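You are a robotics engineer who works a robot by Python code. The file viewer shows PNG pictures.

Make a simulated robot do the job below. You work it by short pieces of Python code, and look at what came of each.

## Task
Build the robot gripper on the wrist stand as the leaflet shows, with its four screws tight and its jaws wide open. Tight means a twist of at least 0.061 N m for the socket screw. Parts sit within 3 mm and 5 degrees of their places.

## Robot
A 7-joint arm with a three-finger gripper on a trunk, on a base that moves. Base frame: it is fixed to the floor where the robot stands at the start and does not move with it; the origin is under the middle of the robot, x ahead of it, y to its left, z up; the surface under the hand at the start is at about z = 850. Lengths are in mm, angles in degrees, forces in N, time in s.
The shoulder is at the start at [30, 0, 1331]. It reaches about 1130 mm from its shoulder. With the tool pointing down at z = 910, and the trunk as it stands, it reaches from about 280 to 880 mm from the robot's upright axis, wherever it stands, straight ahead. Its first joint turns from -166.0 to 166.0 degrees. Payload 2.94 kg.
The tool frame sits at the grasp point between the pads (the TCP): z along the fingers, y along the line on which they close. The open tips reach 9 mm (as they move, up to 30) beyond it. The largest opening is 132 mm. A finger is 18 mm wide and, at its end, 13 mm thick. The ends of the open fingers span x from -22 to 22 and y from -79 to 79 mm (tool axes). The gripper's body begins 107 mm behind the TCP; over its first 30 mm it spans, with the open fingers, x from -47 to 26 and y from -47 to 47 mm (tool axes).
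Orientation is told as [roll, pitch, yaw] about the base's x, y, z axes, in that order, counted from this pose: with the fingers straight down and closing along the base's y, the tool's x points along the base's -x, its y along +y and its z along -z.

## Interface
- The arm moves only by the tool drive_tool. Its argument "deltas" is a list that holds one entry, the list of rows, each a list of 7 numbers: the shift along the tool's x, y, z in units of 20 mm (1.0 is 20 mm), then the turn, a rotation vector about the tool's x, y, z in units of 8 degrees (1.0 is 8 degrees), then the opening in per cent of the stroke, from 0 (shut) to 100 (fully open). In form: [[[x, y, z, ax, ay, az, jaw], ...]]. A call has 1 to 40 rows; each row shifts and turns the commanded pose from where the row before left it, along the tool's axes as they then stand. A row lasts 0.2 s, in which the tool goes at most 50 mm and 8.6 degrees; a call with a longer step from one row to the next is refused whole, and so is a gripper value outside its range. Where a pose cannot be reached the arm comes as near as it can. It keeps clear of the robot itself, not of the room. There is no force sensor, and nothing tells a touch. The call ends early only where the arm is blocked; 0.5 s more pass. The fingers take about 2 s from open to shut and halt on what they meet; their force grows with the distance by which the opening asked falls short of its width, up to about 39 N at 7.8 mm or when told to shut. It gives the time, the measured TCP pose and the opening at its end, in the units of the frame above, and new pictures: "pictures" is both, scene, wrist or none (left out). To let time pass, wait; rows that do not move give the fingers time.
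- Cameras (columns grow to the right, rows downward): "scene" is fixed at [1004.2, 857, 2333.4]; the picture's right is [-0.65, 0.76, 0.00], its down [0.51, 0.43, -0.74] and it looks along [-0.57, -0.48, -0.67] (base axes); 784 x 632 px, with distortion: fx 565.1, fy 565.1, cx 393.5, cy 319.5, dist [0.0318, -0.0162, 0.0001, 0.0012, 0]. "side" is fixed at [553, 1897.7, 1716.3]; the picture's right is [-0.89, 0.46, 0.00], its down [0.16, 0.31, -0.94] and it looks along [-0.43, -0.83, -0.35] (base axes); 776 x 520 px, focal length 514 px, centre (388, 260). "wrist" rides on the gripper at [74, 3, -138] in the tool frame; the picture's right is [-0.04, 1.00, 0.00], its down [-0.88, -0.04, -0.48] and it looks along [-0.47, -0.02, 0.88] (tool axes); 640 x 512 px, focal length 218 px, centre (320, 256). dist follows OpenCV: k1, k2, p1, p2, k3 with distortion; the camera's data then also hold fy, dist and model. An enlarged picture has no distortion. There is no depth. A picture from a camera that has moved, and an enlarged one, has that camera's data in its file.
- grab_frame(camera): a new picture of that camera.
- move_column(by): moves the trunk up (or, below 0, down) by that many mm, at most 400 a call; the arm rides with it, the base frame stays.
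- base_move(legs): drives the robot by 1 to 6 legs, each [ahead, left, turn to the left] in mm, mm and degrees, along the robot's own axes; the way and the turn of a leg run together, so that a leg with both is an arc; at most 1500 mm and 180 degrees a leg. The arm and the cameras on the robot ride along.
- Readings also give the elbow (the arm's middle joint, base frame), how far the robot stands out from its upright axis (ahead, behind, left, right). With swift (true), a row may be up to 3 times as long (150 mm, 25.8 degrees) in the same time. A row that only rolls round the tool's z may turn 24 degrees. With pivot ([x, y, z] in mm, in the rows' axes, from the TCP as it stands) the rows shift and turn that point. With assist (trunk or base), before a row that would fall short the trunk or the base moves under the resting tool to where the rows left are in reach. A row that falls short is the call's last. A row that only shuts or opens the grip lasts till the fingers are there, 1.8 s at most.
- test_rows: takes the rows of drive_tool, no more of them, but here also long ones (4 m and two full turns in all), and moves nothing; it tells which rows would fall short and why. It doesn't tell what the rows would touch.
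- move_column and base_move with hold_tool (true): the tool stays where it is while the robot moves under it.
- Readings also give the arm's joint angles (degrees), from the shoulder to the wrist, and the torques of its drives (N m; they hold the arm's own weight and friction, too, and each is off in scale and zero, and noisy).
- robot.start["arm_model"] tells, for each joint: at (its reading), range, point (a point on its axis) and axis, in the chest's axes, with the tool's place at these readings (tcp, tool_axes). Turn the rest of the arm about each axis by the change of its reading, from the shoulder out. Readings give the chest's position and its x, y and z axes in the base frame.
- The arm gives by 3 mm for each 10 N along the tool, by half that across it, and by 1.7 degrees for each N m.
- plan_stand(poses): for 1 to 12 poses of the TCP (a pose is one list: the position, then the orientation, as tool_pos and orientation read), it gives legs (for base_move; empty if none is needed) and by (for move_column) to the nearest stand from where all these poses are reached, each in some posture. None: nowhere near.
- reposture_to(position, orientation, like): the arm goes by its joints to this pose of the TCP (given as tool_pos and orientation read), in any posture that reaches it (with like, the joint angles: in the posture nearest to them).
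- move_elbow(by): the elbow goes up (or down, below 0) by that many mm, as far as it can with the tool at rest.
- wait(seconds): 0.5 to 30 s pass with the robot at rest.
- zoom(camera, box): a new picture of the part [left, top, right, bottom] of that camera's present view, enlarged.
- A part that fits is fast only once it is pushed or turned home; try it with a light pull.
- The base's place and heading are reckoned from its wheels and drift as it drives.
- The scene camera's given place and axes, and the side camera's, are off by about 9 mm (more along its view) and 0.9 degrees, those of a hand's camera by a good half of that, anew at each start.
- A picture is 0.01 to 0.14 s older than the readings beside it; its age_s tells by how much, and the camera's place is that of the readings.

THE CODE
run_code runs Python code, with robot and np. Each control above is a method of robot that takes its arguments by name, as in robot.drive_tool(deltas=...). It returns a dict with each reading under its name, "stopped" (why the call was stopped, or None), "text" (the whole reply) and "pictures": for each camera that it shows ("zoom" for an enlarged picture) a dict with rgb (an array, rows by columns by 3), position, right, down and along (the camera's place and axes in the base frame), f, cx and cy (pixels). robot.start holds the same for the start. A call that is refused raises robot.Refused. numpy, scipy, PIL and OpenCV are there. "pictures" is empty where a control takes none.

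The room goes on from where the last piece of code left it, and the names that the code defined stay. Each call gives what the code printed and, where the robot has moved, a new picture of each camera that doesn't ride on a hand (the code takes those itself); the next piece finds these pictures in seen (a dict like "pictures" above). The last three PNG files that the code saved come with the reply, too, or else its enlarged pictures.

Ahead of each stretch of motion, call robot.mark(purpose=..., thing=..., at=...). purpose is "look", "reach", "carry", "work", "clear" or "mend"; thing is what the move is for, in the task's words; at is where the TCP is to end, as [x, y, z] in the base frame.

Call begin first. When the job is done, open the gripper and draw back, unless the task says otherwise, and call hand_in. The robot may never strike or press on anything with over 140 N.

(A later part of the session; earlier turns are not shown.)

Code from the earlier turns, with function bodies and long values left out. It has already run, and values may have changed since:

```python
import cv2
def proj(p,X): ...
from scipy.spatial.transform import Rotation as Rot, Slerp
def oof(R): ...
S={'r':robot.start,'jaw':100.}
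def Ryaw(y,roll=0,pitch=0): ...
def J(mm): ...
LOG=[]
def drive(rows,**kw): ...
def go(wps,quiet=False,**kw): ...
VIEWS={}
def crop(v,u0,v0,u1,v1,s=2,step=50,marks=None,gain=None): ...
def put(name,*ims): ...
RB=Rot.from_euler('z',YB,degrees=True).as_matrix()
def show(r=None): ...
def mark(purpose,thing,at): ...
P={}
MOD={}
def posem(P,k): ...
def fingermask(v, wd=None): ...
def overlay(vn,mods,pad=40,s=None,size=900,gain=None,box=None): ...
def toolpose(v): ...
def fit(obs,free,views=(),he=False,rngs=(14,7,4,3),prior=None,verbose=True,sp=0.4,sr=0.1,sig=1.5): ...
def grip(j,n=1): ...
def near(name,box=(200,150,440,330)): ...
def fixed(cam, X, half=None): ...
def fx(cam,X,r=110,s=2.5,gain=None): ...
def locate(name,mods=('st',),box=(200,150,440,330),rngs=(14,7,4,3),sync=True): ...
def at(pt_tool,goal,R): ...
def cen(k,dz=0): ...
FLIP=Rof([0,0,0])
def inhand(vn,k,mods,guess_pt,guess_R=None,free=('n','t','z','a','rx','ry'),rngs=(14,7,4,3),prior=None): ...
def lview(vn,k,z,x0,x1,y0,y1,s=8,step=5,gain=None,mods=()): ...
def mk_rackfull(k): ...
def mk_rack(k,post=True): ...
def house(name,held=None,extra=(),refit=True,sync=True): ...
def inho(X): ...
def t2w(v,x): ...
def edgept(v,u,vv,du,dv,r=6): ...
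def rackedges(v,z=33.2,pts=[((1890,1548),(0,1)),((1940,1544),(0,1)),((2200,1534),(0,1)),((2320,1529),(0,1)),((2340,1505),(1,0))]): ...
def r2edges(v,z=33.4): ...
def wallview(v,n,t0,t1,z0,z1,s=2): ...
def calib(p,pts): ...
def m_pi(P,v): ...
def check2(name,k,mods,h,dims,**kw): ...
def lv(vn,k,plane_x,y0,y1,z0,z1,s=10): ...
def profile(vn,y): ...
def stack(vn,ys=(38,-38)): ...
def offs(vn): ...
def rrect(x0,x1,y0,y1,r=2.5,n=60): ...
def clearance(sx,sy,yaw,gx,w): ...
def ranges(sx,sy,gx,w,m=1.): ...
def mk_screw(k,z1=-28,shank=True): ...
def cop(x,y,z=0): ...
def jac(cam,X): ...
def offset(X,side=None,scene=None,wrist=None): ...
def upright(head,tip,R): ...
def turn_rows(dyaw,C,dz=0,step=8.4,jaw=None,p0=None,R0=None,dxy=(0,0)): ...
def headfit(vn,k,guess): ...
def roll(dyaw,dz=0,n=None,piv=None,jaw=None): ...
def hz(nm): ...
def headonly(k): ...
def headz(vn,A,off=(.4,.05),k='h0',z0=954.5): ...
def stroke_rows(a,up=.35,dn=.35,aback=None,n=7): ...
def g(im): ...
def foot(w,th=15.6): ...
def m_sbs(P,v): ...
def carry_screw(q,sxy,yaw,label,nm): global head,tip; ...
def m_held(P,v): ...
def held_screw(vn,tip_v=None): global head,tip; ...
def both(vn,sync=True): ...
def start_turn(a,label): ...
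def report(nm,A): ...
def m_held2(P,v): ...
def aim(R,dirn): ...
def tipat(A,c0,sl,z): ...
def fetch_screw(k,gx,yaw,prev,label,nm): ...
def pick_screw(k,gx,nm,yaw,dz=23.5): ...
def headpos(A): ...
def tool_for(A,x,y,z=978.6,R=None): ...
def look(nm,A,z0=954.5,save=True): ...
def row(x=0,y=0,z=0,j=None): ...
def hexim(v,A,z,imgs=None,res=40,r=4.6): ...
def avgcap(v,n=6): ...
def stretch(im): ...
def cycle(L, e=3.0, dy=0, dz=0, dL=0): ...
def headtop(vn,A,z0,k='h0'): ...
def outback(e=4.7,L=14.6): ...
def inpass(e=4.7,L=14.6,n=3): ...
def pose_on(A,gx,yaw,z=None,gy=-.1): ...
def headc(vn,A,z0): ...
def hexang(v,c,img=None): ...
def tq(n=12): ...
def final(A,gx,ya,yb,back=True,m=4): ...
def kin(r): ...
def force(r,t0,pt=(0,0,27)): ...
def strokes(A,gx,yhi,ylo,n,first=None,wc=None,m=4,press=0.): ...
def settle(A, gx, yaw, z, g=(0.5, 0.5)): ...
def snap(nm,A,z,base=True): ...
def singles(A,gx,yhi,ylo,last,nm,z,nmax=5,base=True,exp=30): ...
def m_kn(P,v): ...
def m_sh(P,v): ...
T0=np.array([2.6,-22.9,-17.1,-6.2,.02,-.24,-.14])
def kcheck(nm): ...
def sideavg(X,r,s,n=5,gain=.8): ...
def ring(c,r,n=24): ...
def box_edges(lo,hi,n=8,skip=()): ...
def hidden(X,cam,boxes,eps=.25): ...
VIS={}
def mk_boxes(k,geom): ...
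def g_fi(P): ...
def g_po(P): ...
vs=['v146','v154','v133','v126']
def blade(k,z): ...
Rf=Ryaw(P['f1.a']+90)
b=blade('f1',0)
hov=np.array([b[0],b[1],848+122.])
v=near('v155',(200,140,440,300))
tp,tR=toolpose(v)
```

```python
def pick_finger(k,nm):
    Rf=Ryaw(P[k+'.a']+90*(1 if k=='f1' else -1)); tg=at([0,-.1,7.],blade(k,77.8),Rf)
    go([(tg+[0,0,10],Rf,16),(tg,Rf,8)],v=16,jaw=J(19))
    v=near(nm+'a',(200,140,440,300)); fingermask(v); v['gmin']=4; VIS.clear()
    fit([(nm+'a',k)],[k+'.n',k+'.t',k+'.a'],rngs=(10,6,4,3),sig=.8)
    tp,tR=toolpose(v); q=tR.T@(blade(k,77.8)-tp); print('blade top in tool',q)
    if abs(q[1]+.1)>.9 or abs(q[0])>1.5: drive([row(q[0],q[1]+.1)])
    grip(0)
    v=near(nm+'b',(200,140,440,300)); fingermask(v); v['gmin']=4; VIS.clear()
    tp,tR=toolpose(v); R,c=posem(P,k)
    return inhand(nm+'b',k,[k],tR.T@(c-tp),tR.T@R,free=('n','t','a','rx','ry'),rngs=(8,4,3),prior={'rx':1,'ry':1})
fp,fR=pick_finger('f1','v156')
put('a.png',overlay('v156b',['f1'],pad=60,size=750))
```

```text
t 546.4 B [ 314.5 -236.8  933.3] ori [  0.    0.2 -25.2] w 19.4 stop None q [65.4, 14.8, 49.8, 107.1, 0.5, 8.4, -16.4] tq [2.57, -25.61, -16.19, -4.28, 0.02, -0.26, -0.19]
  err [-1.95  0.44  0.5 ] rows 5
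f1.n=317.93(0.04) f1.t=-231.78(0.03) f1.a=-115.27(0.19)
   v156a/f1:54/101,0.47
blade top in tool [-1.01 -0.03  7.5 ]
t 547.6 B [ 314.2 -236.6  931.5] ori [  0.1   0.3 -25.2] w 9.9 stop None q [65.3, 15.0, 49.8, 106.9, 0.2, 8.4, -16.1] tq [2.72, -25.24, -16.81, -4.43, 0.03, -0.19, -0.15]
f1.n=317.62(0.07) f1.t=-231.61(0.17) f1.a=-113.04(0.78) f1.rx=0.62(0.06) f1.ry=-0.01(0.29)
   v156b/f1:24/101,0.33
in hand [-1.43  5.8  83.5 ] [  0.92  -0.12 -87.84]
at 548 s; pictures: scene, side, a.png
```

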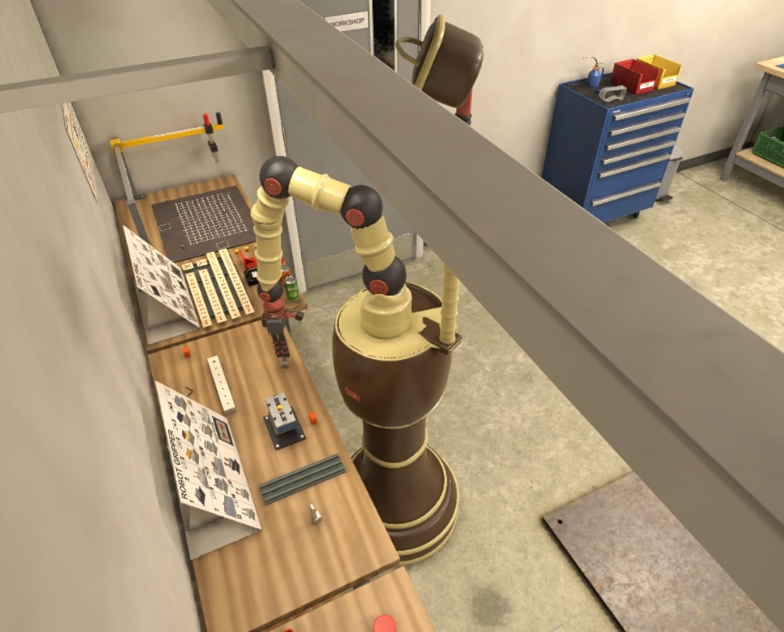

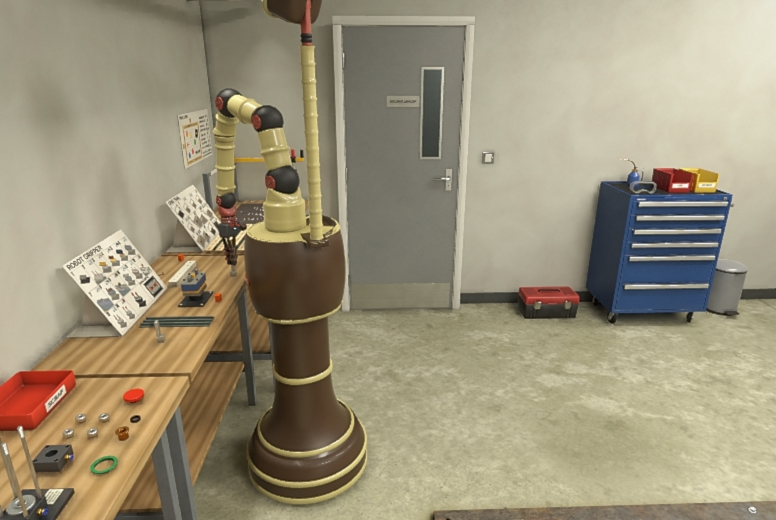

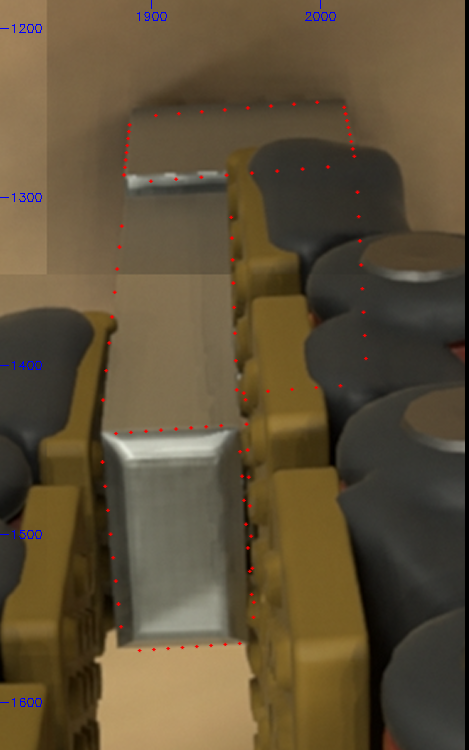

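```python
def Rpart(a): return Rot.from_euler('z',a,degrees=True).as_matrix()
fp=np.array([-1.1,5.9,85.3]); fR=FLIP@Rpart(-90)
def tool_for_part(c,a,fp,fR):
    R=Rpart(a)@fR.T; return np.array(c,float)-R@fp,R
PL=cen('pL'); aL=-90+P['pL.a']
pa,Ra=S['p'].copy(),S['R'].copy()
end,Re=tool_for_part([PL[0],PL[1],974.],aL,fp,fR); print(oof(Re))
mark('carry','metal finger 1',end-[0,0,26])
go([(pa+[0,0,35],Ra,18),(pa+[18,60,140],Ryaw(-18),42),(end+[-5,-22,20],Re,45),(end+[0,0,10],Re,20),(end,Re,10)],v=45,blend=15)
v=locate('v157',('co','sb'),box=(170,110,470,330))
put('a.png',crop(v,1400,1000,2300,1750,1,step=100),fx('side',PL+[0,0,10],45,7))
```

```text
[ 0.    0.   -1.09]
t 551.7 B [ 405.5   64.5 1058.7] ori [-0.4 -0.3 -1.1] w 9.9 stop None q [16.4, 0.2, 41.1, 116.0, -0.9, 22.3, 9.9] tq [2.89, -21.78, -17.56, -7.44, 0.02, -0.13, -0.1]
  err [-0.68 -0.16 -0.6 ] rows 15
v157 tool [ 406.97   65.21 1059.87] [-0.34 -0.15 -1.11] corr [ 0.06  0.14 -0.01  1.47  0.73  1.17] ['co 121 pts 0.39', 'sb 63 pts 0.23']
at 552 s; pictures: scene, side, a.png
```

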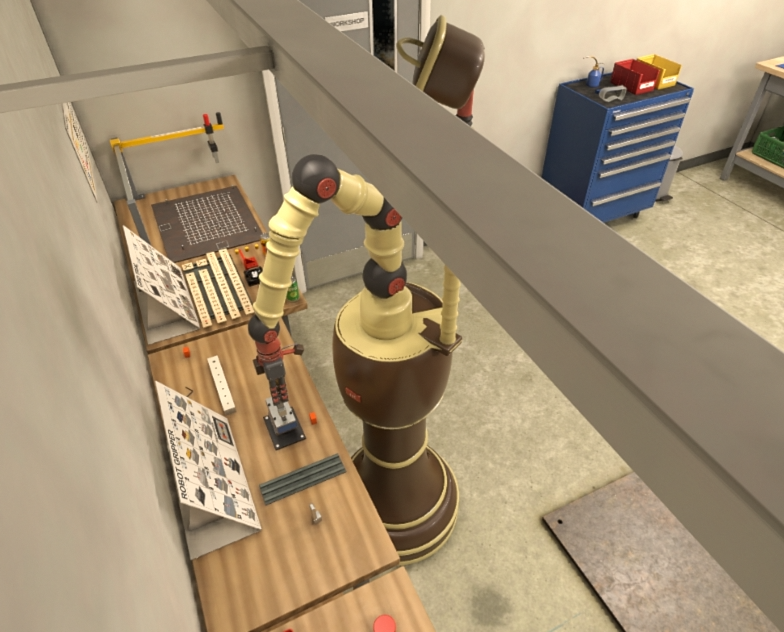

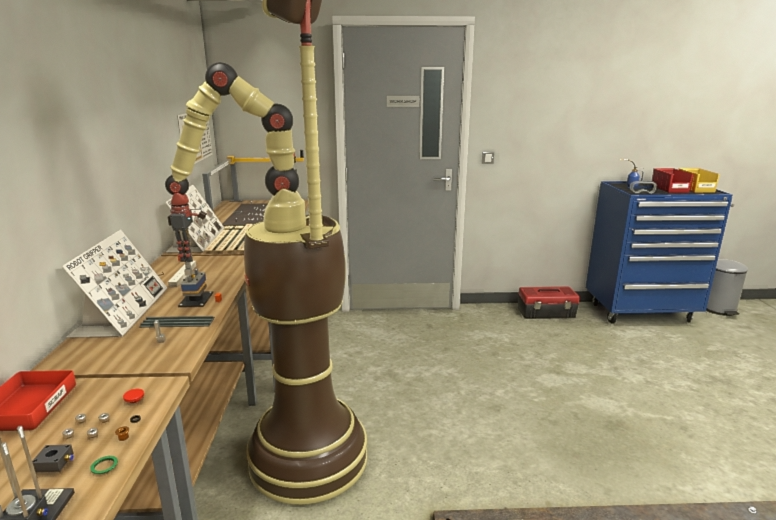

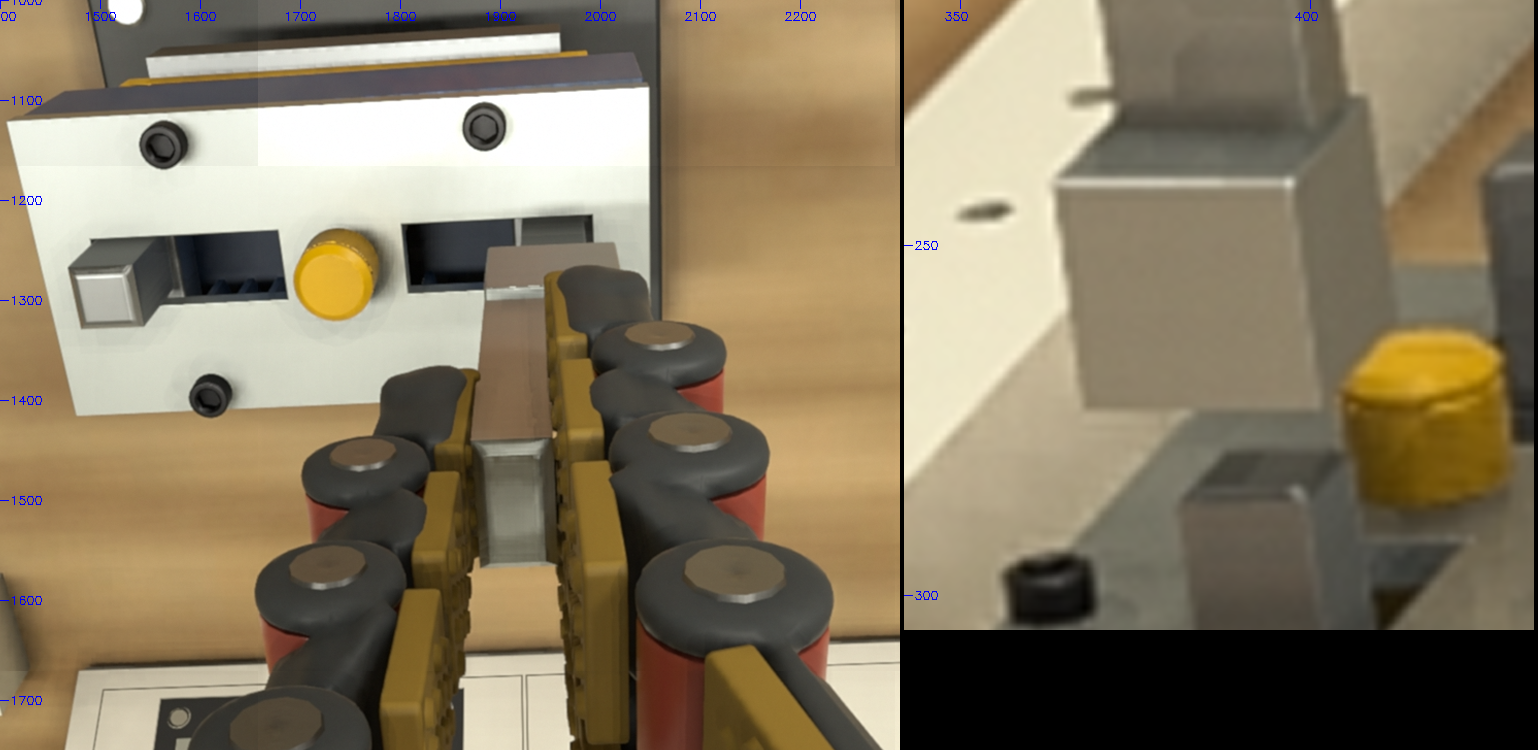

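```python
def gripmask(v):
    m=np.zeros(v['mask'].shape,np.uint8)
    cv2.fillPoly(m,[np.array([[1942,1262],[2060,1258],[2400,1800],[1960,1800],[1958,1440],[1943,1420]])],1)
    cv2.fillPoly(m,[np.array([[1882,1362],[1770,1360],[1500,1800],[1870,1800],[1868,1440],[1874,1400]])],1)
    v['mask']=m.astype(v['mask'].dtype)
def finger_in_hand(vn,k):
    v=VIEWS[vn]; gripmask(v); v['gmin']=4; VIS.clear()
    tp,tR=toolpose(v)
    return inhand(vn,k,[k],fp,fR,free=('n','t','z','a','rx','ry'),rngs=(8,5,3),prior={'rx':.7,'ry':.7,'a':.7,'z':1.})
fp,fR=finger_in_hand('v157','f1')
print('base vs post',cen('f1')-PL,[round(P['f1.'+a],2) for a in ('a','rx','ry')])
z=fixed('side',PL); VIS.clear()
zim=crop(z,335,220,445,310,7,step=20)
for k,col in (('f1',(255,0,0)),('pL',(0,0,255))):
    for L in MOD[k](P,z):
        for m in proj(z,L)+[3.1,8.8]: cv2.circle(zim,(int((m[0]-335)*7),int((m[1]-220)*7)),1,col,-1)
put('a.png',overlay('v157',['f1','pL'],pad=40,size=700),zim)
```

```text
f1.n=409.11(0.13) f1.t=70.02(0.06) f1.z=972.65(0.41) f1.a=-90.61(0.19) f1.rx=-0.01(0.07) f1.ry=-0.59(0.06)
   v157/f1:63/101,0.55
in hand [-1.81  5.37 87.19] [ -0.16  -0.24 -89.5 ]
base vs post [ 1.73 -0.5   8.04] [-90.61, -0.01, -0.59]
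at 552 s; pictures: a.png
```

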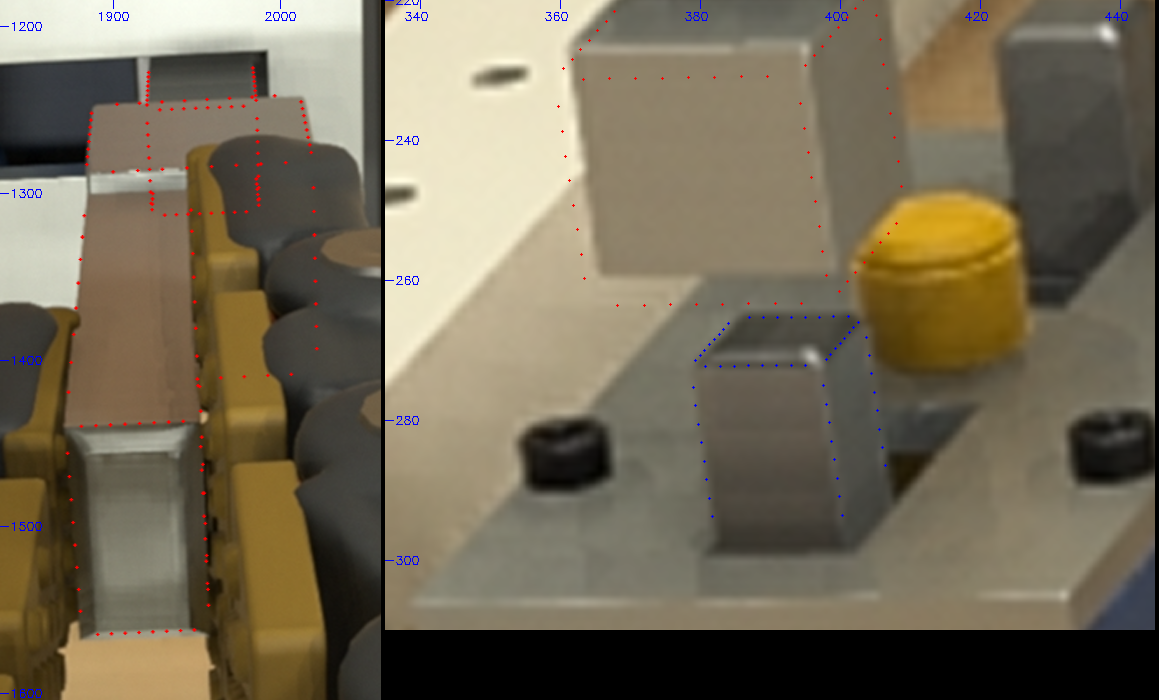

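```python
def finger_in_hand(vn,k,free=('n','t','a','rx','ry')):
    v=VIEWS[vn]; gripmask(v); v['gmin']=4; VIS.clear()
    return inhand(vn,k,[k],fp,fR,free=free,rngs=(8,5,3),prior={'rx':.7,'ry':.7,'a':.7})
fp=np.array([-.8,5.35,83.9])
fp,fR=finger_in_hand('v157','f1'); print('base vs post',cen('f1')-PL)
T1=np.array([2.6,-21.9,-17.4,-7.2,.02,-.15,-.12])
p1,Re=tool_for_part([PL[0],PL[1],969.],aL,fp,fR); p2=p1-[0,0,7]
go([(p1,Re,4),(p2,Re,3)],v=4,blend=2,ease=1)
def fcheck(nm,k,Pp):
    print('F',force(S['r'],T1,fp)[0].round(1))
    v=locate(nm,('co','sb'),box=(170,110,470,330)); a,b=finger_in_hand(nm,k); print('base vs post',cen(k)-Pp,'z',round(cen(k)[2],2),[round(P[k+'.'+x],2) for x in ('a','rx','ry')])
    put(nm[-1]+'f.png',overlay(nm,[k],pad=60,size=600),fx('side',Pp+[0,0,0],45,7)); return a,b
a_,b_=fcheck('v158','f1',PL)
```

```text
f1.n=408.22(0.05) f1.t=70.21(0.05) f1.a=-90.98(0.15) f1.rx=0.36(0.04) f1.ry=-0.53(0.04)
   v157/f1:65/101,0.35
in hand [-0.93  5.52 83.9 ] [  0.2   -0.18 -89.86]
base vs post [ 0.83 -0.31 11.33]
t 553.4 B [ 406.1   64.4 1045.2] ori [ 0.2  0.2 -1.2] w 9.9 stop None q [16.9, 1.7, 42.1, 115.3, 0.8, 20.8, 7.9] tq [2.14, -21.92, -17.09, -7.1, -0.02, -0.37, -0.09]
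  err [-0.56 -0.33 -0.68] rows 6
F [ 0.5  0.2 -1.5]
v158 tool [ 406.9    64.56 1046.3 ] [ 0.27  0.2  -1.13] corr [ 0.07 -0.    0.07  0.83  0.15  1.1 ] ['co 114 pts 0.38', 'sb 64 pts 0.27']
f1.n=407.62(0.05) f1.t=70.46(0.05) f1.a=-90.99(0.15) f1.rx=-0.02(0.04) f1.ry=0.08(0.04)
   v158/f1:66/101,0.26
in hand [-0.9   5.53 83.9 ] [  0.18  -0.18 -89.86]
base vs post [ 0.24 -0.05 -2.19] z 962.42 [-90.99, -0.02, 0.08]
at 553 s; pictures: scene, side, 8f.png
```

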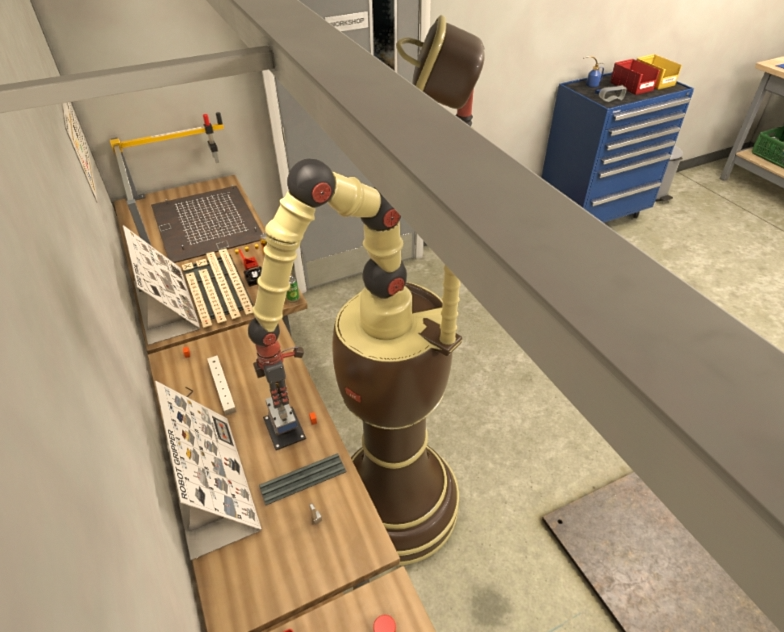

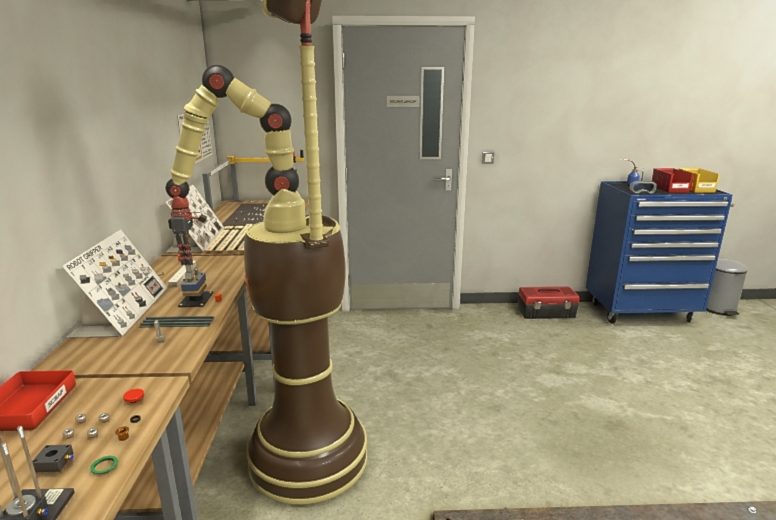

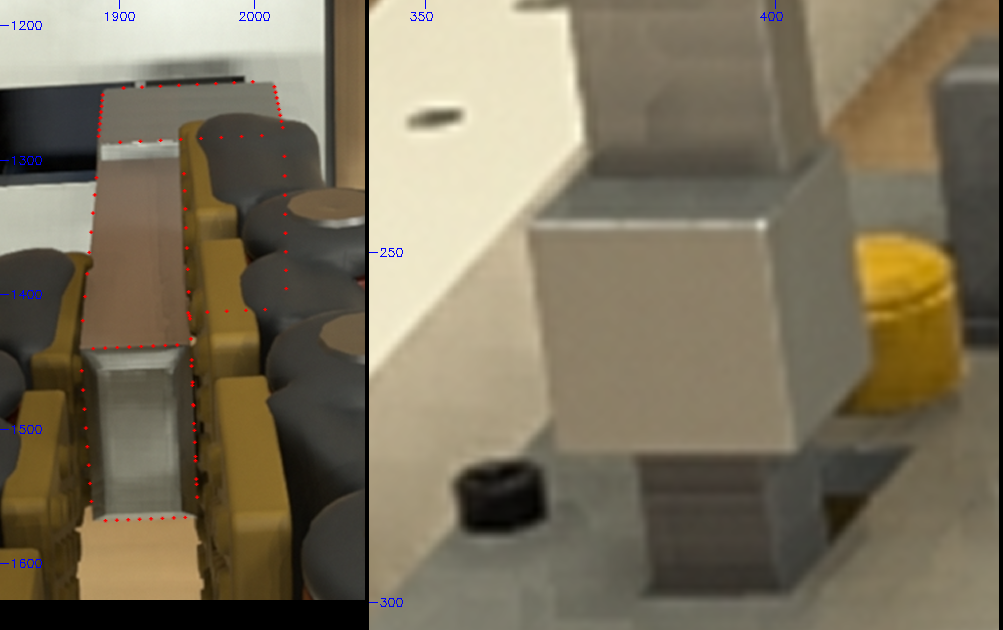

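```python
mark('work','metal finger 1',S['p']-[0,0,15])
go([(S['p']+[-.2,0,-11],S['R'],6),(S['p']+[-.2,0,-19],S['R'],3)],v=6,ease=1)
a_,b_=fcheck('v159','f1',PL)
```

```text
t 554.8 B [ 406.7   65.5 1031.6] ori [ 0.1  0.3 -1.1] w 9.9 stop None q [16.8, 3.7, 43.0, 114.0, 0.9, 19.5, 7.9] tq [3.1, -16.74, -13.38, -6.34, 0.09, -1.18, -0.2]
  err [-0.01  0.9   4.3 ] rows 6
F [  2.9   0.5 -16. ]
v159 tool [ 406.51   64.99 1032.1 ] [ 0.22  0.35 -1.12] corr [ 0.12  0.05 -0.03 -0.18 -0.47  0.5 ] ['co 112 pts 0.38', 'sb 65 pts 0.29']
f1.n=407.04(0.04) f1.t=70.80(0.05) f1.a=-90.93(0.15) f1.rx=-0.15(0.04) f1.ry=0.01(0.04)
   v159/f1:67/101,0.26
in hand [-0.93  5.5  83.9 ] [  0.2   -0.21 -89.8 ]
base vs post [ -0.34   0.28 -16.4 ] z 948.22 [-90.93, -0.15, 0.01]
at 555 s; pictures: scene, side, 9f.png
```

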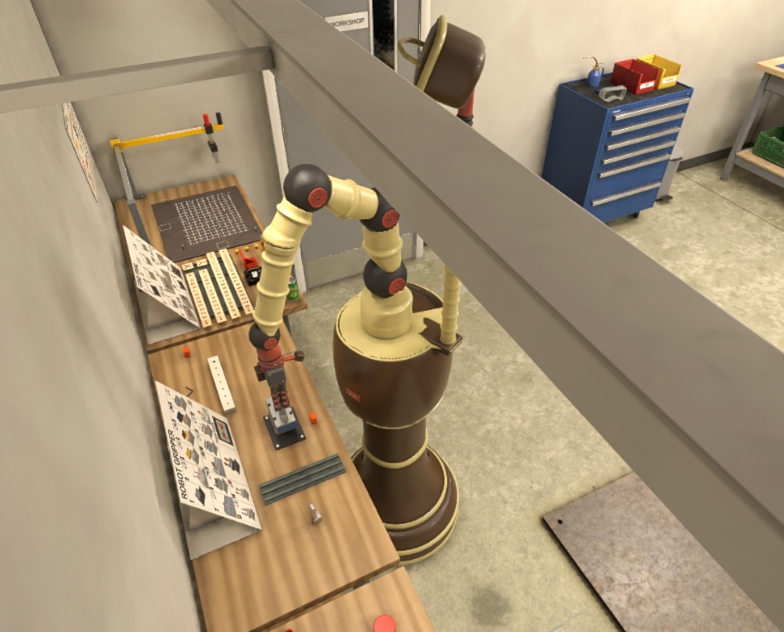

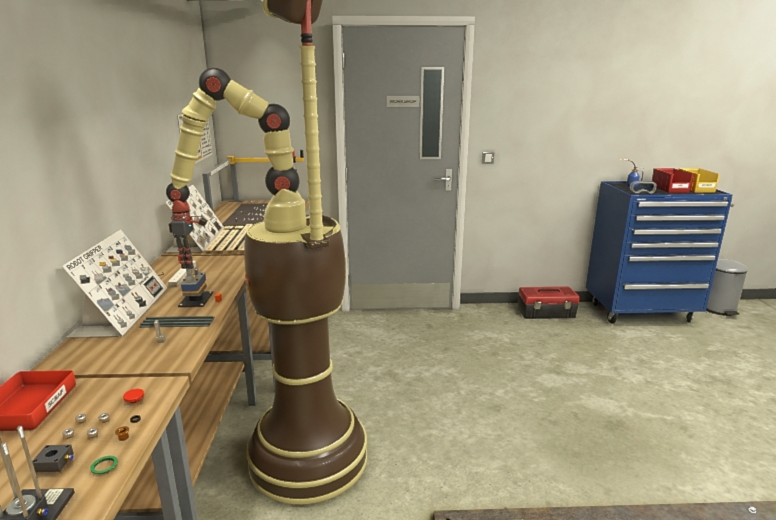

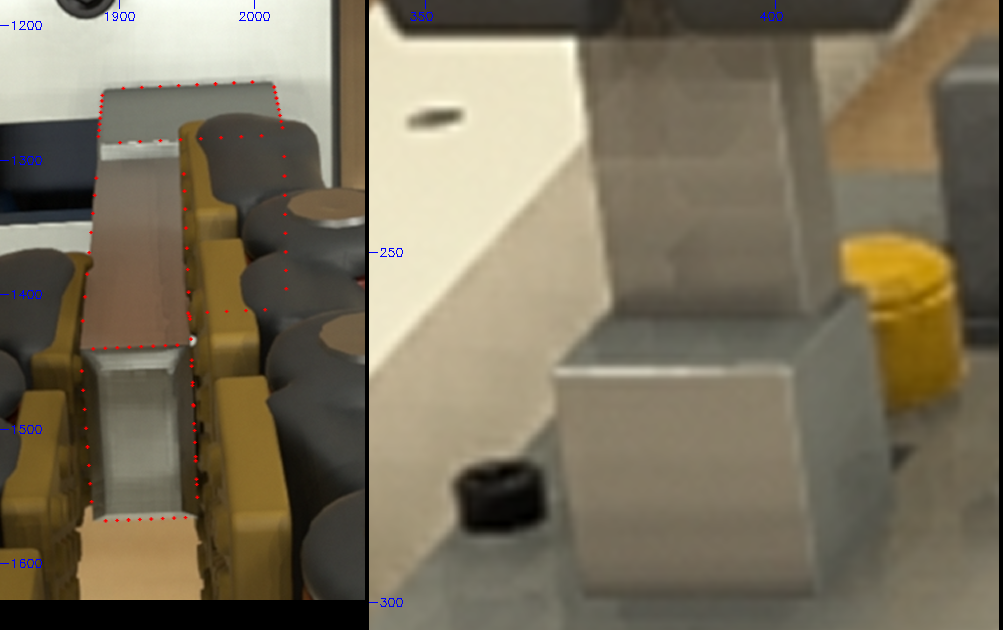

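```python
drive([row(0,0,-3.7)]*2); show()
a_,b_=fcheck('v160','f1',PL)
```

```text
t 555.7 B [ 406.1   63.9 1031.6] ori [ 0.3  0.  -1.2] w 9.9 stop None q [16.8, 3.1, 43.1, 114.6, 0.6, 19.0, 8.1] tq [2.97, -24.35, -17.98, -7.03, 0.18, -0.1, -0.29]
F [-0.5  0.6  3.2]
v160 tool [ 406.95   64.   1032.51] [ 0.33  0.15 -1.14] corr [0.04 0.15 0.06 0.86 0.13 0.91] ['co 113 pts 0.33', 'sb 63 pts 0.25']
f1.n=407.75(0.04) f1.t=69.96(0.05) f1.a=-90.93(0.15) f1.rx=0.02(0.04) f1.ry=0.11(0.04)
   v160/f1:70/101,0.25
in hand [-0.89  5.49 83.9 ] [  0.16  -0.22 -89.78]
base vs post [  0.36  -0.55 -15.97] z 948.64 [-90.93, 0.02, 0.11]
at 556 s; pictures: scene, side, 0f.png
```

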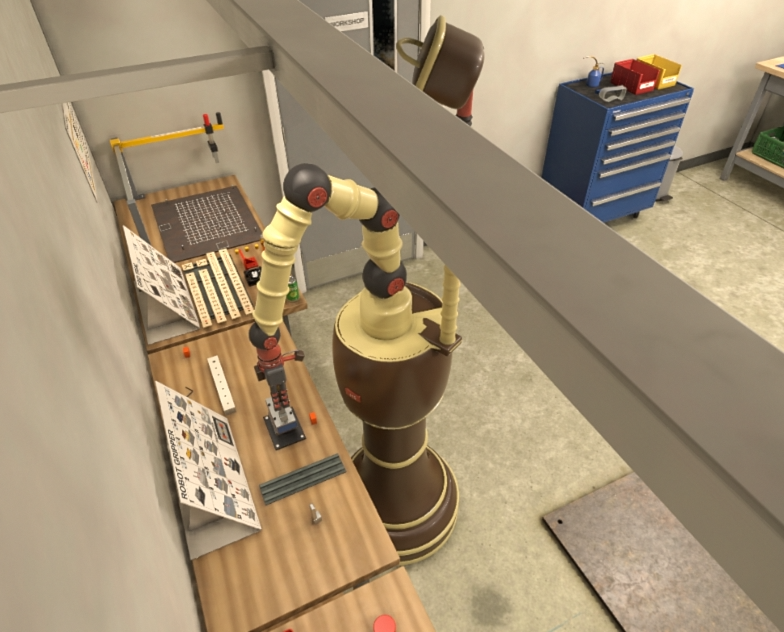

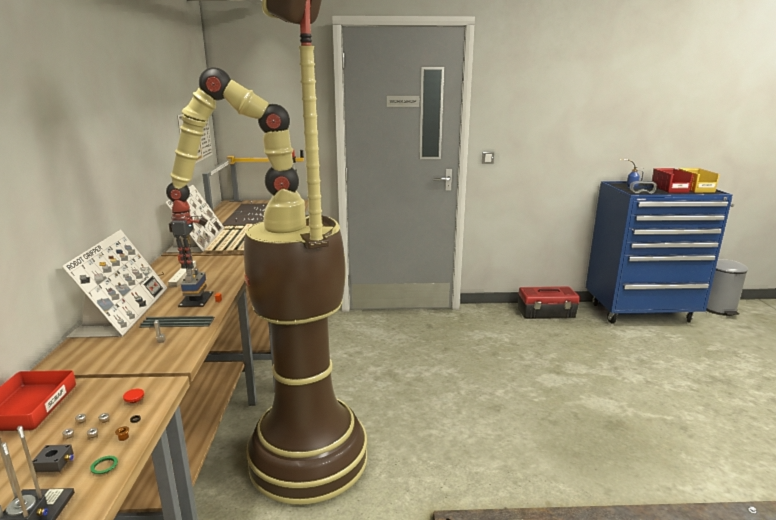

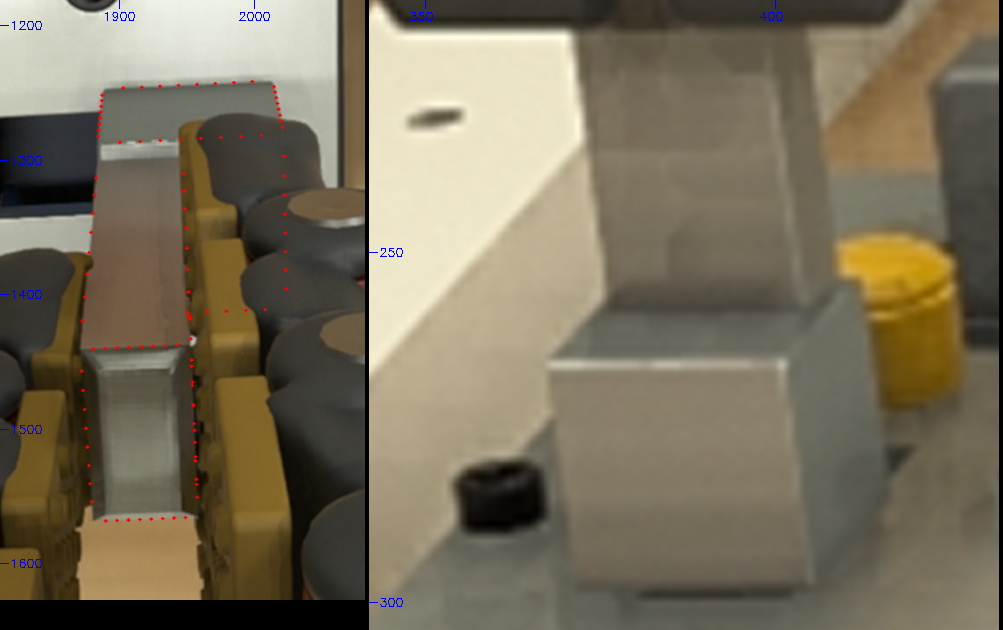

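View /workdir/runs/start0/leaf1.png

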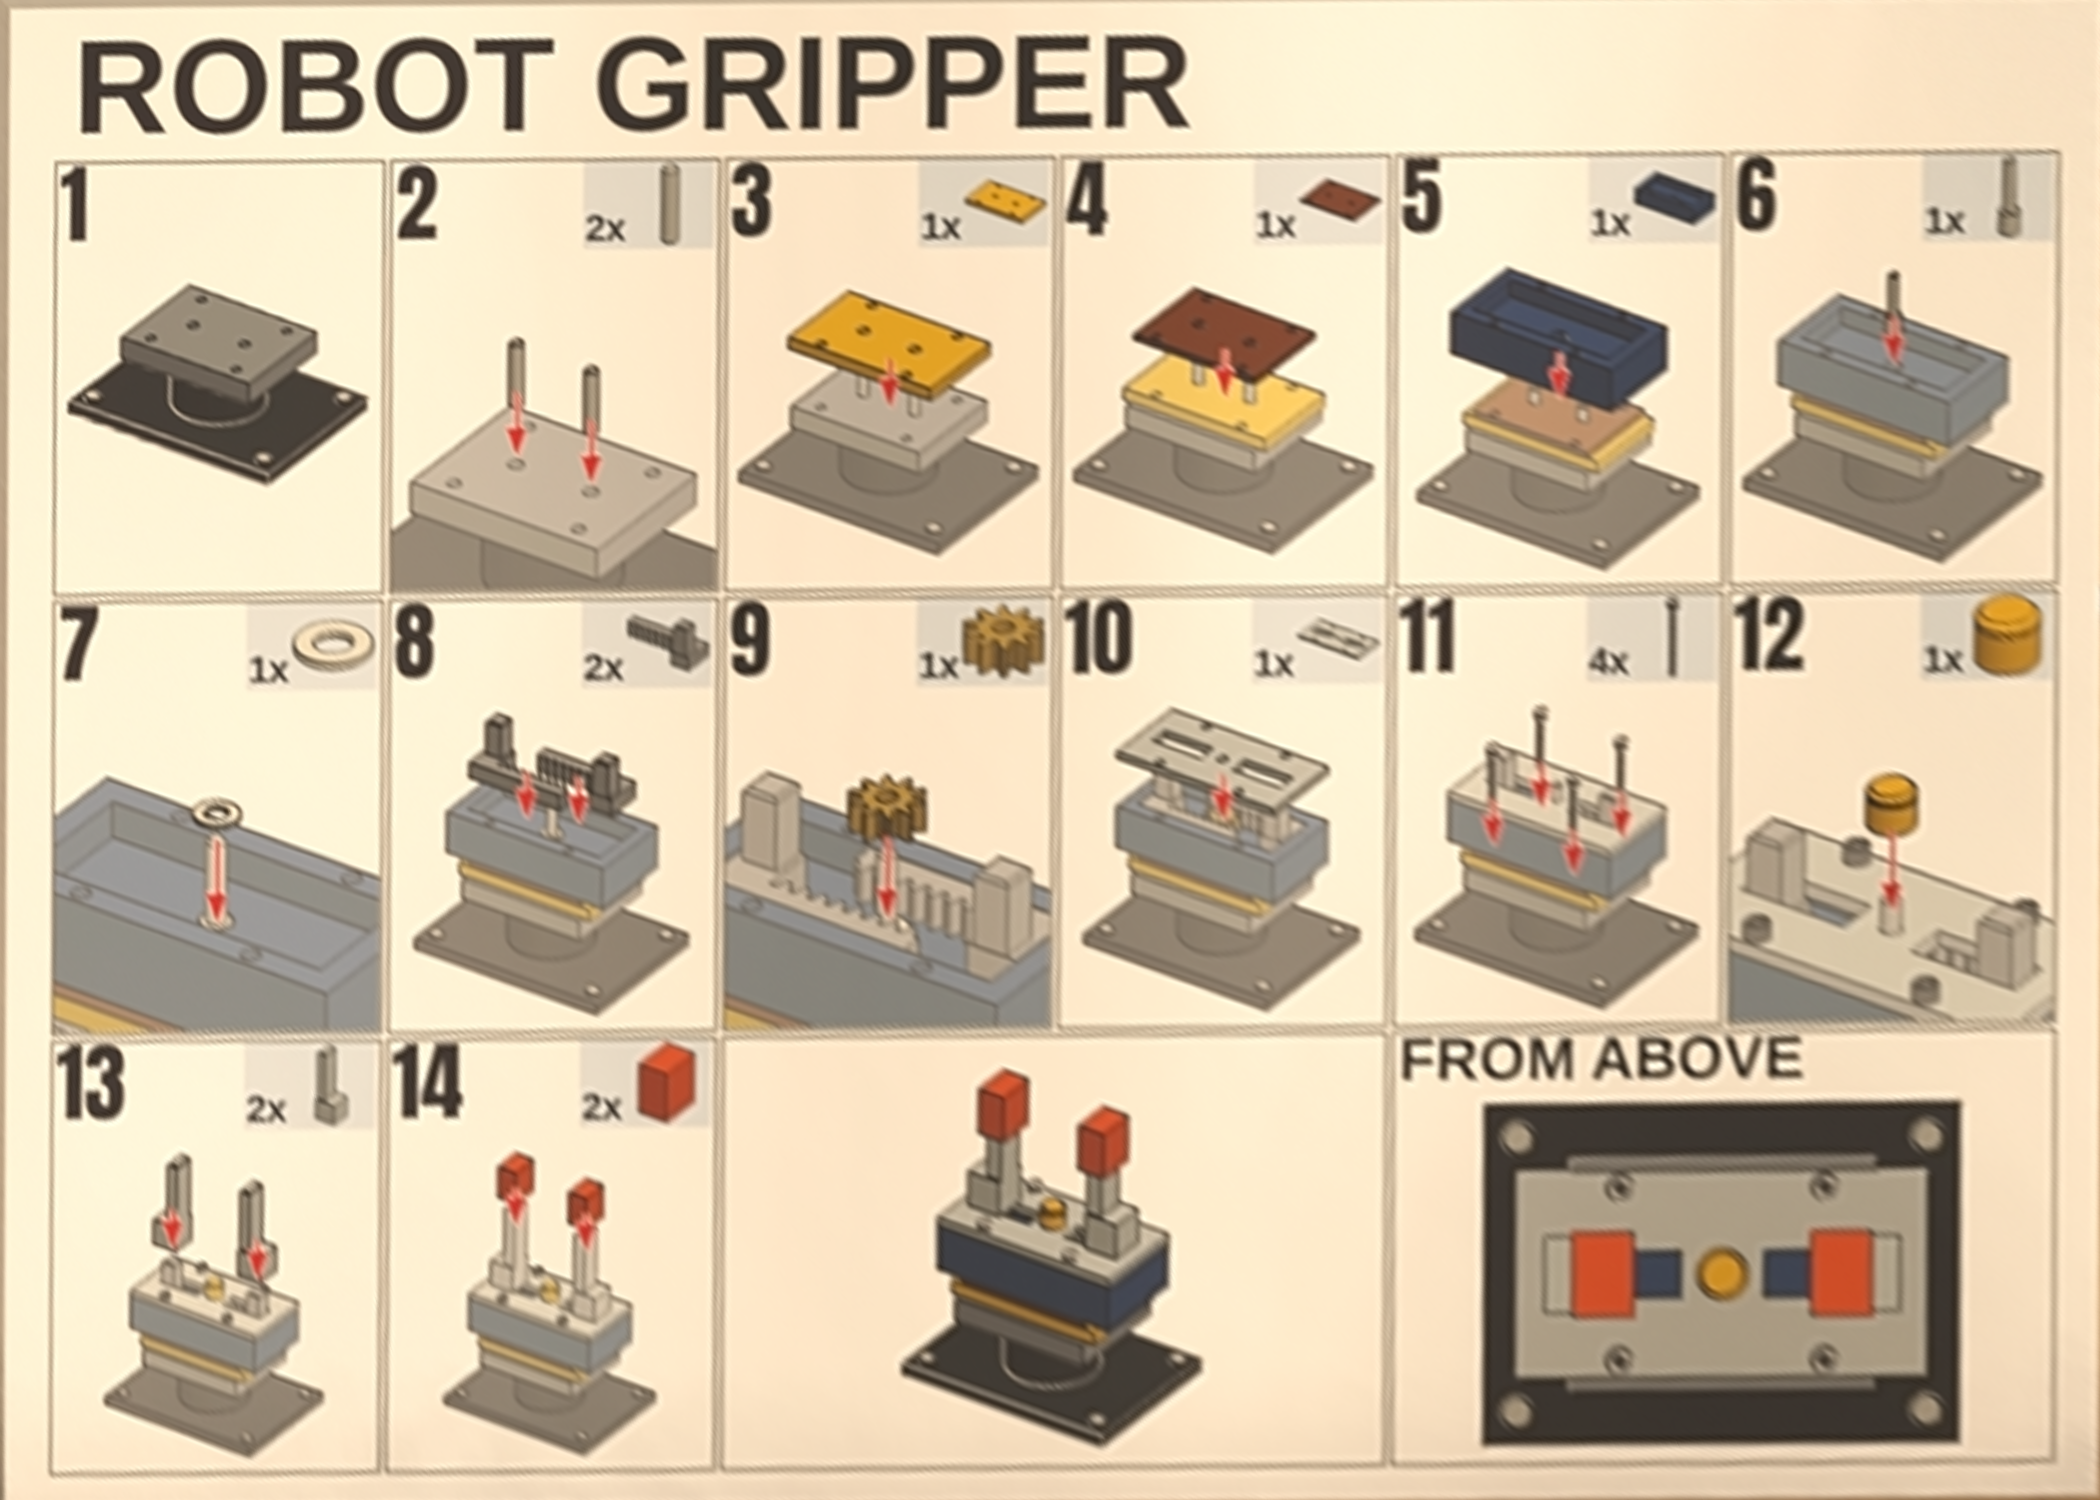

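```python
mark('work','metal finger',[407,64,1033])
drive([row(0,0,-2.0)])
a,b=fcheck('v161','f1',cen('pL'))
```

```text
F [-1.7 -1.  10.9]
v161 tool [ 406.68   64.17 1032.6 ] [ 0.25  0.05 -1.14] corr [-0.04  0.15  0.06  0.77  0.38  1.  ] ['co 117 pts 0.34', 'sb 65 pts 0.30']
f1.n=407.62(0.04) f1.t=69.99(0.05) f1.a=-90.94(0.15) f1.rx=0.12(0.04) f1.ry=0.01(0.04)
   v161/f1:70/101,0.26
in hand [-0.9   5.47 83.9 ] [  0.17  -0.24 -89.8 ]
base vs post [  0.24  -0.53 -15.89] z 948.73 [-90.94, 0.12, 0.01]
at 556 s; pictures: scene, side, 1f.png
```

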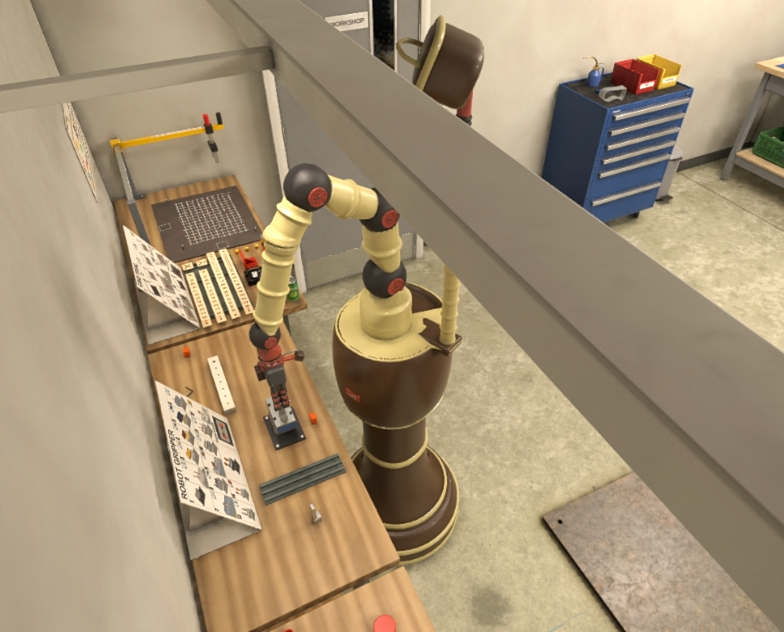

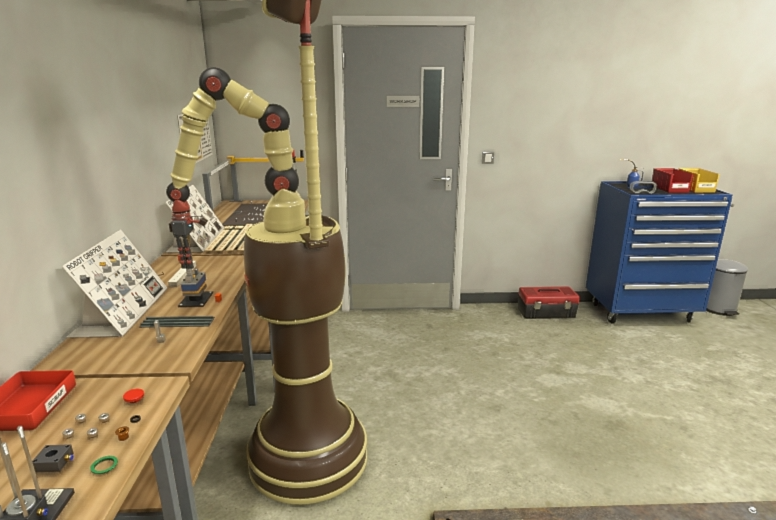

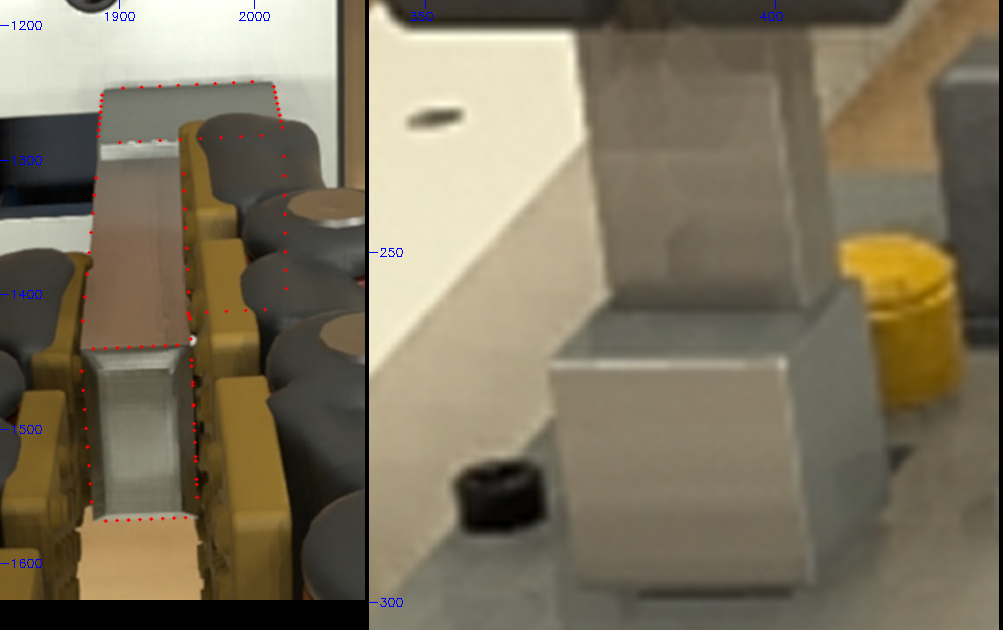

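```python
print(len(LOG), LOG[-1].keys())
for i in range(len(LOG)-42,len(LOG)):
    r=LOG[i]
    try:
        p=RB.T@np.array(r['tool_pos']); F=force(r,T0,(0,0,27))[0]
        print(i,r['clock'],p.round(1),r['gripper_width'],F.round(1))
    except Exception as e: print(i,e)
for k in list(VIEWS)[-26:]:
    try:
        tp,tR=toolpose(VIEWS[k]); print(k,tp.round(2),oof(tR).round(1))
    except Exception as e: print(k,e)
print({k:round(v,2) for k,v in P.items() if k.startswith(('kn','sh'))})
```

```text
205 dict_keys(['stopped', 'clock', 'tool_pos', 'orientation', 'gripper_width', 'joint angles', 'joint torques', 'elbow', "joints allow a turn about the tool's z of", 'trunk travel left (down, up)', 'robot x, y, heading', 'stands out', 'chest position', 'chest axes'])
163 427.2 [436.5  -7.8 977.2] 12.0 [-0.1  0.4  2.4]
164 430.4 [435.4  -5.3 977. ] 12.0 [-0.3  0.4  3.6]
165 433.8 [436.4  -5.6 976.5] 12.0 [-0.2 -0.2  2.9]
166 436.8 [436.   -6.1 976.4] 11.7 [-0.4 -0.3  3.4]
167 440.4 [434.8  -8.1 977.3] 11.3 [-0.4 -0.   3.2]
168 443.3 [436.4  -5.9 976.7] 11.3 [-0.1 -0.5  2.4]
169 445.6 [438.4  58.9 989.1] 11.3 [-0.2 -0.1  3.6]
170 451.5 [433.4  52.3 978.4] 11.9 [-0.2 -0.7  2.4]
171 462.5 [430.4  51.5 979.7] 11.2 [-0.4 -1.3  0.5]
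172 474.6 [431.3  52.2 977.4] 11.2 [-0.3  0.2  3.3]
173 485.7 [433.3  51.9 976.9] 11.2 [-0.2  0.1  3.4]
174 491.9 [431.4  51.9 976.9] 11.9 [-0.2  0.2  3. ]
175 495.1 [432.6  51.9 976.2] 11.9 [-0.4  0.5  3.1]
176 498.3 [432.7  52.1 977.6] 11.9 [-0.7 -0.7  3.8]
177 501.6 [431.8  52.6 977.7] 11.9 [-0.4 -0.3  3.2]
178 504.1 [431.8  51.4 977.2] 11.9 [-0.1 -0.1  2.3]
179 507.3 [432.3  51.6 977.8] 12.1 [-0.   0.8  1.6]
180 510.0 [432.   52.4 977.6] 11.2 [-0.3  0.3  3.2]
181 512.9 [431.5  51.9 976.1] 11.2 [-0.3  0.4  2.9]
182 516.5 [376.8  56.4 985.5] 11.2 [-0.5  0.  -2.1]
183 519.3 [375.9  57.8 977.6] 11.2 [-0.3 -0.2 -1.8]
184 524.0 [ 285.8 -462.1  926.2] 28.3 [-0.5  0.8 12. ]
185 525.6 [ 289.9 -461.4  883.3] 23.2 [-0.3  0.9 13.3]
186 527.0 [ 290.2 -461.7  883.7] 13.5 [-0.3  1.4 13.4]
187 531.7 [408.9  29.2 997.8] 13.5 [ 0.3 -0.2 -0.3]
188 533.0 [405.3  26.9 988.2] 13.5 [-0.6 -0.1  1.7]
189 534.0 [406.   28.6 983. ] 13.5 [ 0.8 -0.6 -9.4]
190 534.6 [406.5  29.3 981.5] 13.5 [  1.6   1.4 -22.9]
191 535.9 [406.   28.1 984.4] 13.5 [-2.6  0.1  1. ]
192 536.8 [406.6  28.9 982.5] 13.7 [  1.8   0.6 -31.2]
193 538.6 [407.   28.8 986.7] 13.7 [-0.3  1.   0.5]
194 539.5 [406.9  27.6 981.2] 13.7 [-0.4  0.3 -0.5]
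195 540.7 [405.2  27.3 981.9] 21.3 [-0.4 -0.3  0.3]
196 542.1 [ 406.5   27.4 1021.1] 21.3 [-0.  -0.1  0.1]
197 544.5 [ 317.  -237.3  969.9] 26.1 [0.3 1.3 0.8]
198 546.4 [ 314.5 -236.8  933.3] 19.4 [-0.9  0.8  1.6]
199 547.6 [ 314.2 -236.6  931.5] 9.9 [-1.   0.6  2.7]
200 551.7 [ 405.5   64.5 1058.7] 9.9 [ 0.3 -0.2  0.7]
201 553.4 [ 406.1   64.4 1045.2] 9.9 [ 0.8  0.3 -1.2]
202 554.8 [ 406.7   65.5 1031.6] 9.9 [  3.5   0.4 -16. ]
203 555.7 [ 406.1   63.9 1031.6] 9.9 [-0.4  0.6  3.6]
204 556.1 [ 405.9   63.8 1031.6] 9.9 [-1.7 -0.9 11.4]
v137 [432.76  51.91 977.56] [ -0.2   0.1 -87.1]
v138 [433.27  51.67 978.44] [ -0.2  -0.  -90.1]
v139 [432.93  52.17 978.36] [  0.3  -0.  -86.9]
v140 [433.15  52.22 977.68] [  0.2   0.2 -86.9]
v141 [376.47  57.11 986.72] [ 0.   0.3 19.9]
v142 [376.79  58.73 977.44] [ 0.3 -0.1 -1.8]
v143 [ 285.8  -462.13  926.2 ] [ -0.1  -0.2 -10. ]
v144 [ 289.5  -461.38  883.04] [  0.1   0.  -10.1]
v145 [ 290.2  -461.68  883.7 ] [  0.1   0.1 -10.1]
v146 [408.57  29.96 999.64] [-0.1 -0.2 -0.7]
v147 [406.26  28.08 988.67] [-0.   0.2 -0.4]
v148 [406.87  28.15 983.31] [-0.   0.1 -0.4]
v149 [407.41  28.36 983.1 ] [-0.1 -0.1 -0.4]
v150 [406.91  28.77 984.44] [-0.1 -0.  -0.4]
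v151 [406.84  28.89 983.49] [-0.1 -0.2 -0.4]
v152 [407.13  28.39 986.51] [-0.1  0.2 -0.4]
v153 [405.67  28.26 983.23] [-0.1 -0.3 -0.4]
v154 [ 407.17   28.31 1021.19] [-0.   0.2 -0.4]
v155 [ 317.02 -237.26  969.9 ] [  0.    0.1 -25.2]
v156a [ 314.49 -236.76  933.3 ] [  0.    0.2 -25.2]
v156b [ 314.19 -236.57  931.5 ] [  0.1   0.3 -25.2]
v157 [ 406.97   65.21 1059.87] [-0.3 -0.2 -1.1]
v158 [ 406.9    64.56 1046.3 ] [ 0.3  0.2 -1.1]
v159 [ 406.51   64.99 1032.1 ] [ 0.2  0.4 -1.1]
v160 [ 406.95   64.   1032.51] [ 0.3  0.1 -1.1]
v161 [ 406.68   64.17 1032.6 ] [ 0.3  0.  -1.1]
{'kn.n': 406.82, 'kn.t': 28.9, 'kn.z': 948.0, 'kn.a': np.float64(-0.37), 'kn.rx': 0, 'kn.ry': 0, 'kn.R': 7.39, 'kn.H': 12.82, 'kn.c': 1.3, 'kn.r': 5.9, 'sh.n': 406.41, 'sh.t': 28.97, 'sh.z': 957.61, 'sh.a': 0, 'sh.rx': 0, 'sh.ry': 0, 'sh.c': 0.8}
at 556 s; pictures: none, as the robot has not moved
```

```python
mark('work','metal finger',[407,65.8,1032])
drive([row(0,0.3,4.4),row(0,1.5,0)])
a,b=fcheck('v162','f1',cen('pL'))
VIS.clear(); fit([('v162','pR')],['pR.n','pR.t'],rngs=(8,5,3),sig=.7); print(cen('pR'),cen('co'))
```

```text
F [ 0.4  1.3 -2.2]
v162 tool [ 406.6    65.55 1031.92] [ 0.13  0.19 -1.07] corr [0.03 0.19 0.13 1.22 0.57 0.92] ['co 113 pts 0.33', 'sb 63 pts 0.29']
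f1.n=407.35(0.04) f1.t=71.19(0.05) f1.a=-90.89(0.15) f1.rx=-0.00(0.04) f1.ry=-0.11(0.04)
   v162/f1:69/101,0.24
in hand [-0.93  5.47 83.9 ] [  0.19  -0.24 -89.82]
base vs post [ -0.04   0.67 -16.59] z 948.03 [-90.89, -0.0, -0.11]
pR.n=405.17(0.03) pR.t=-12.29(0.03)
   v162/pR:54/56,0.13
[405.17 -12.29 964.87] [406.78  29.34 946.65]
at 557 s; pictures: scene, side, 2f.png
```

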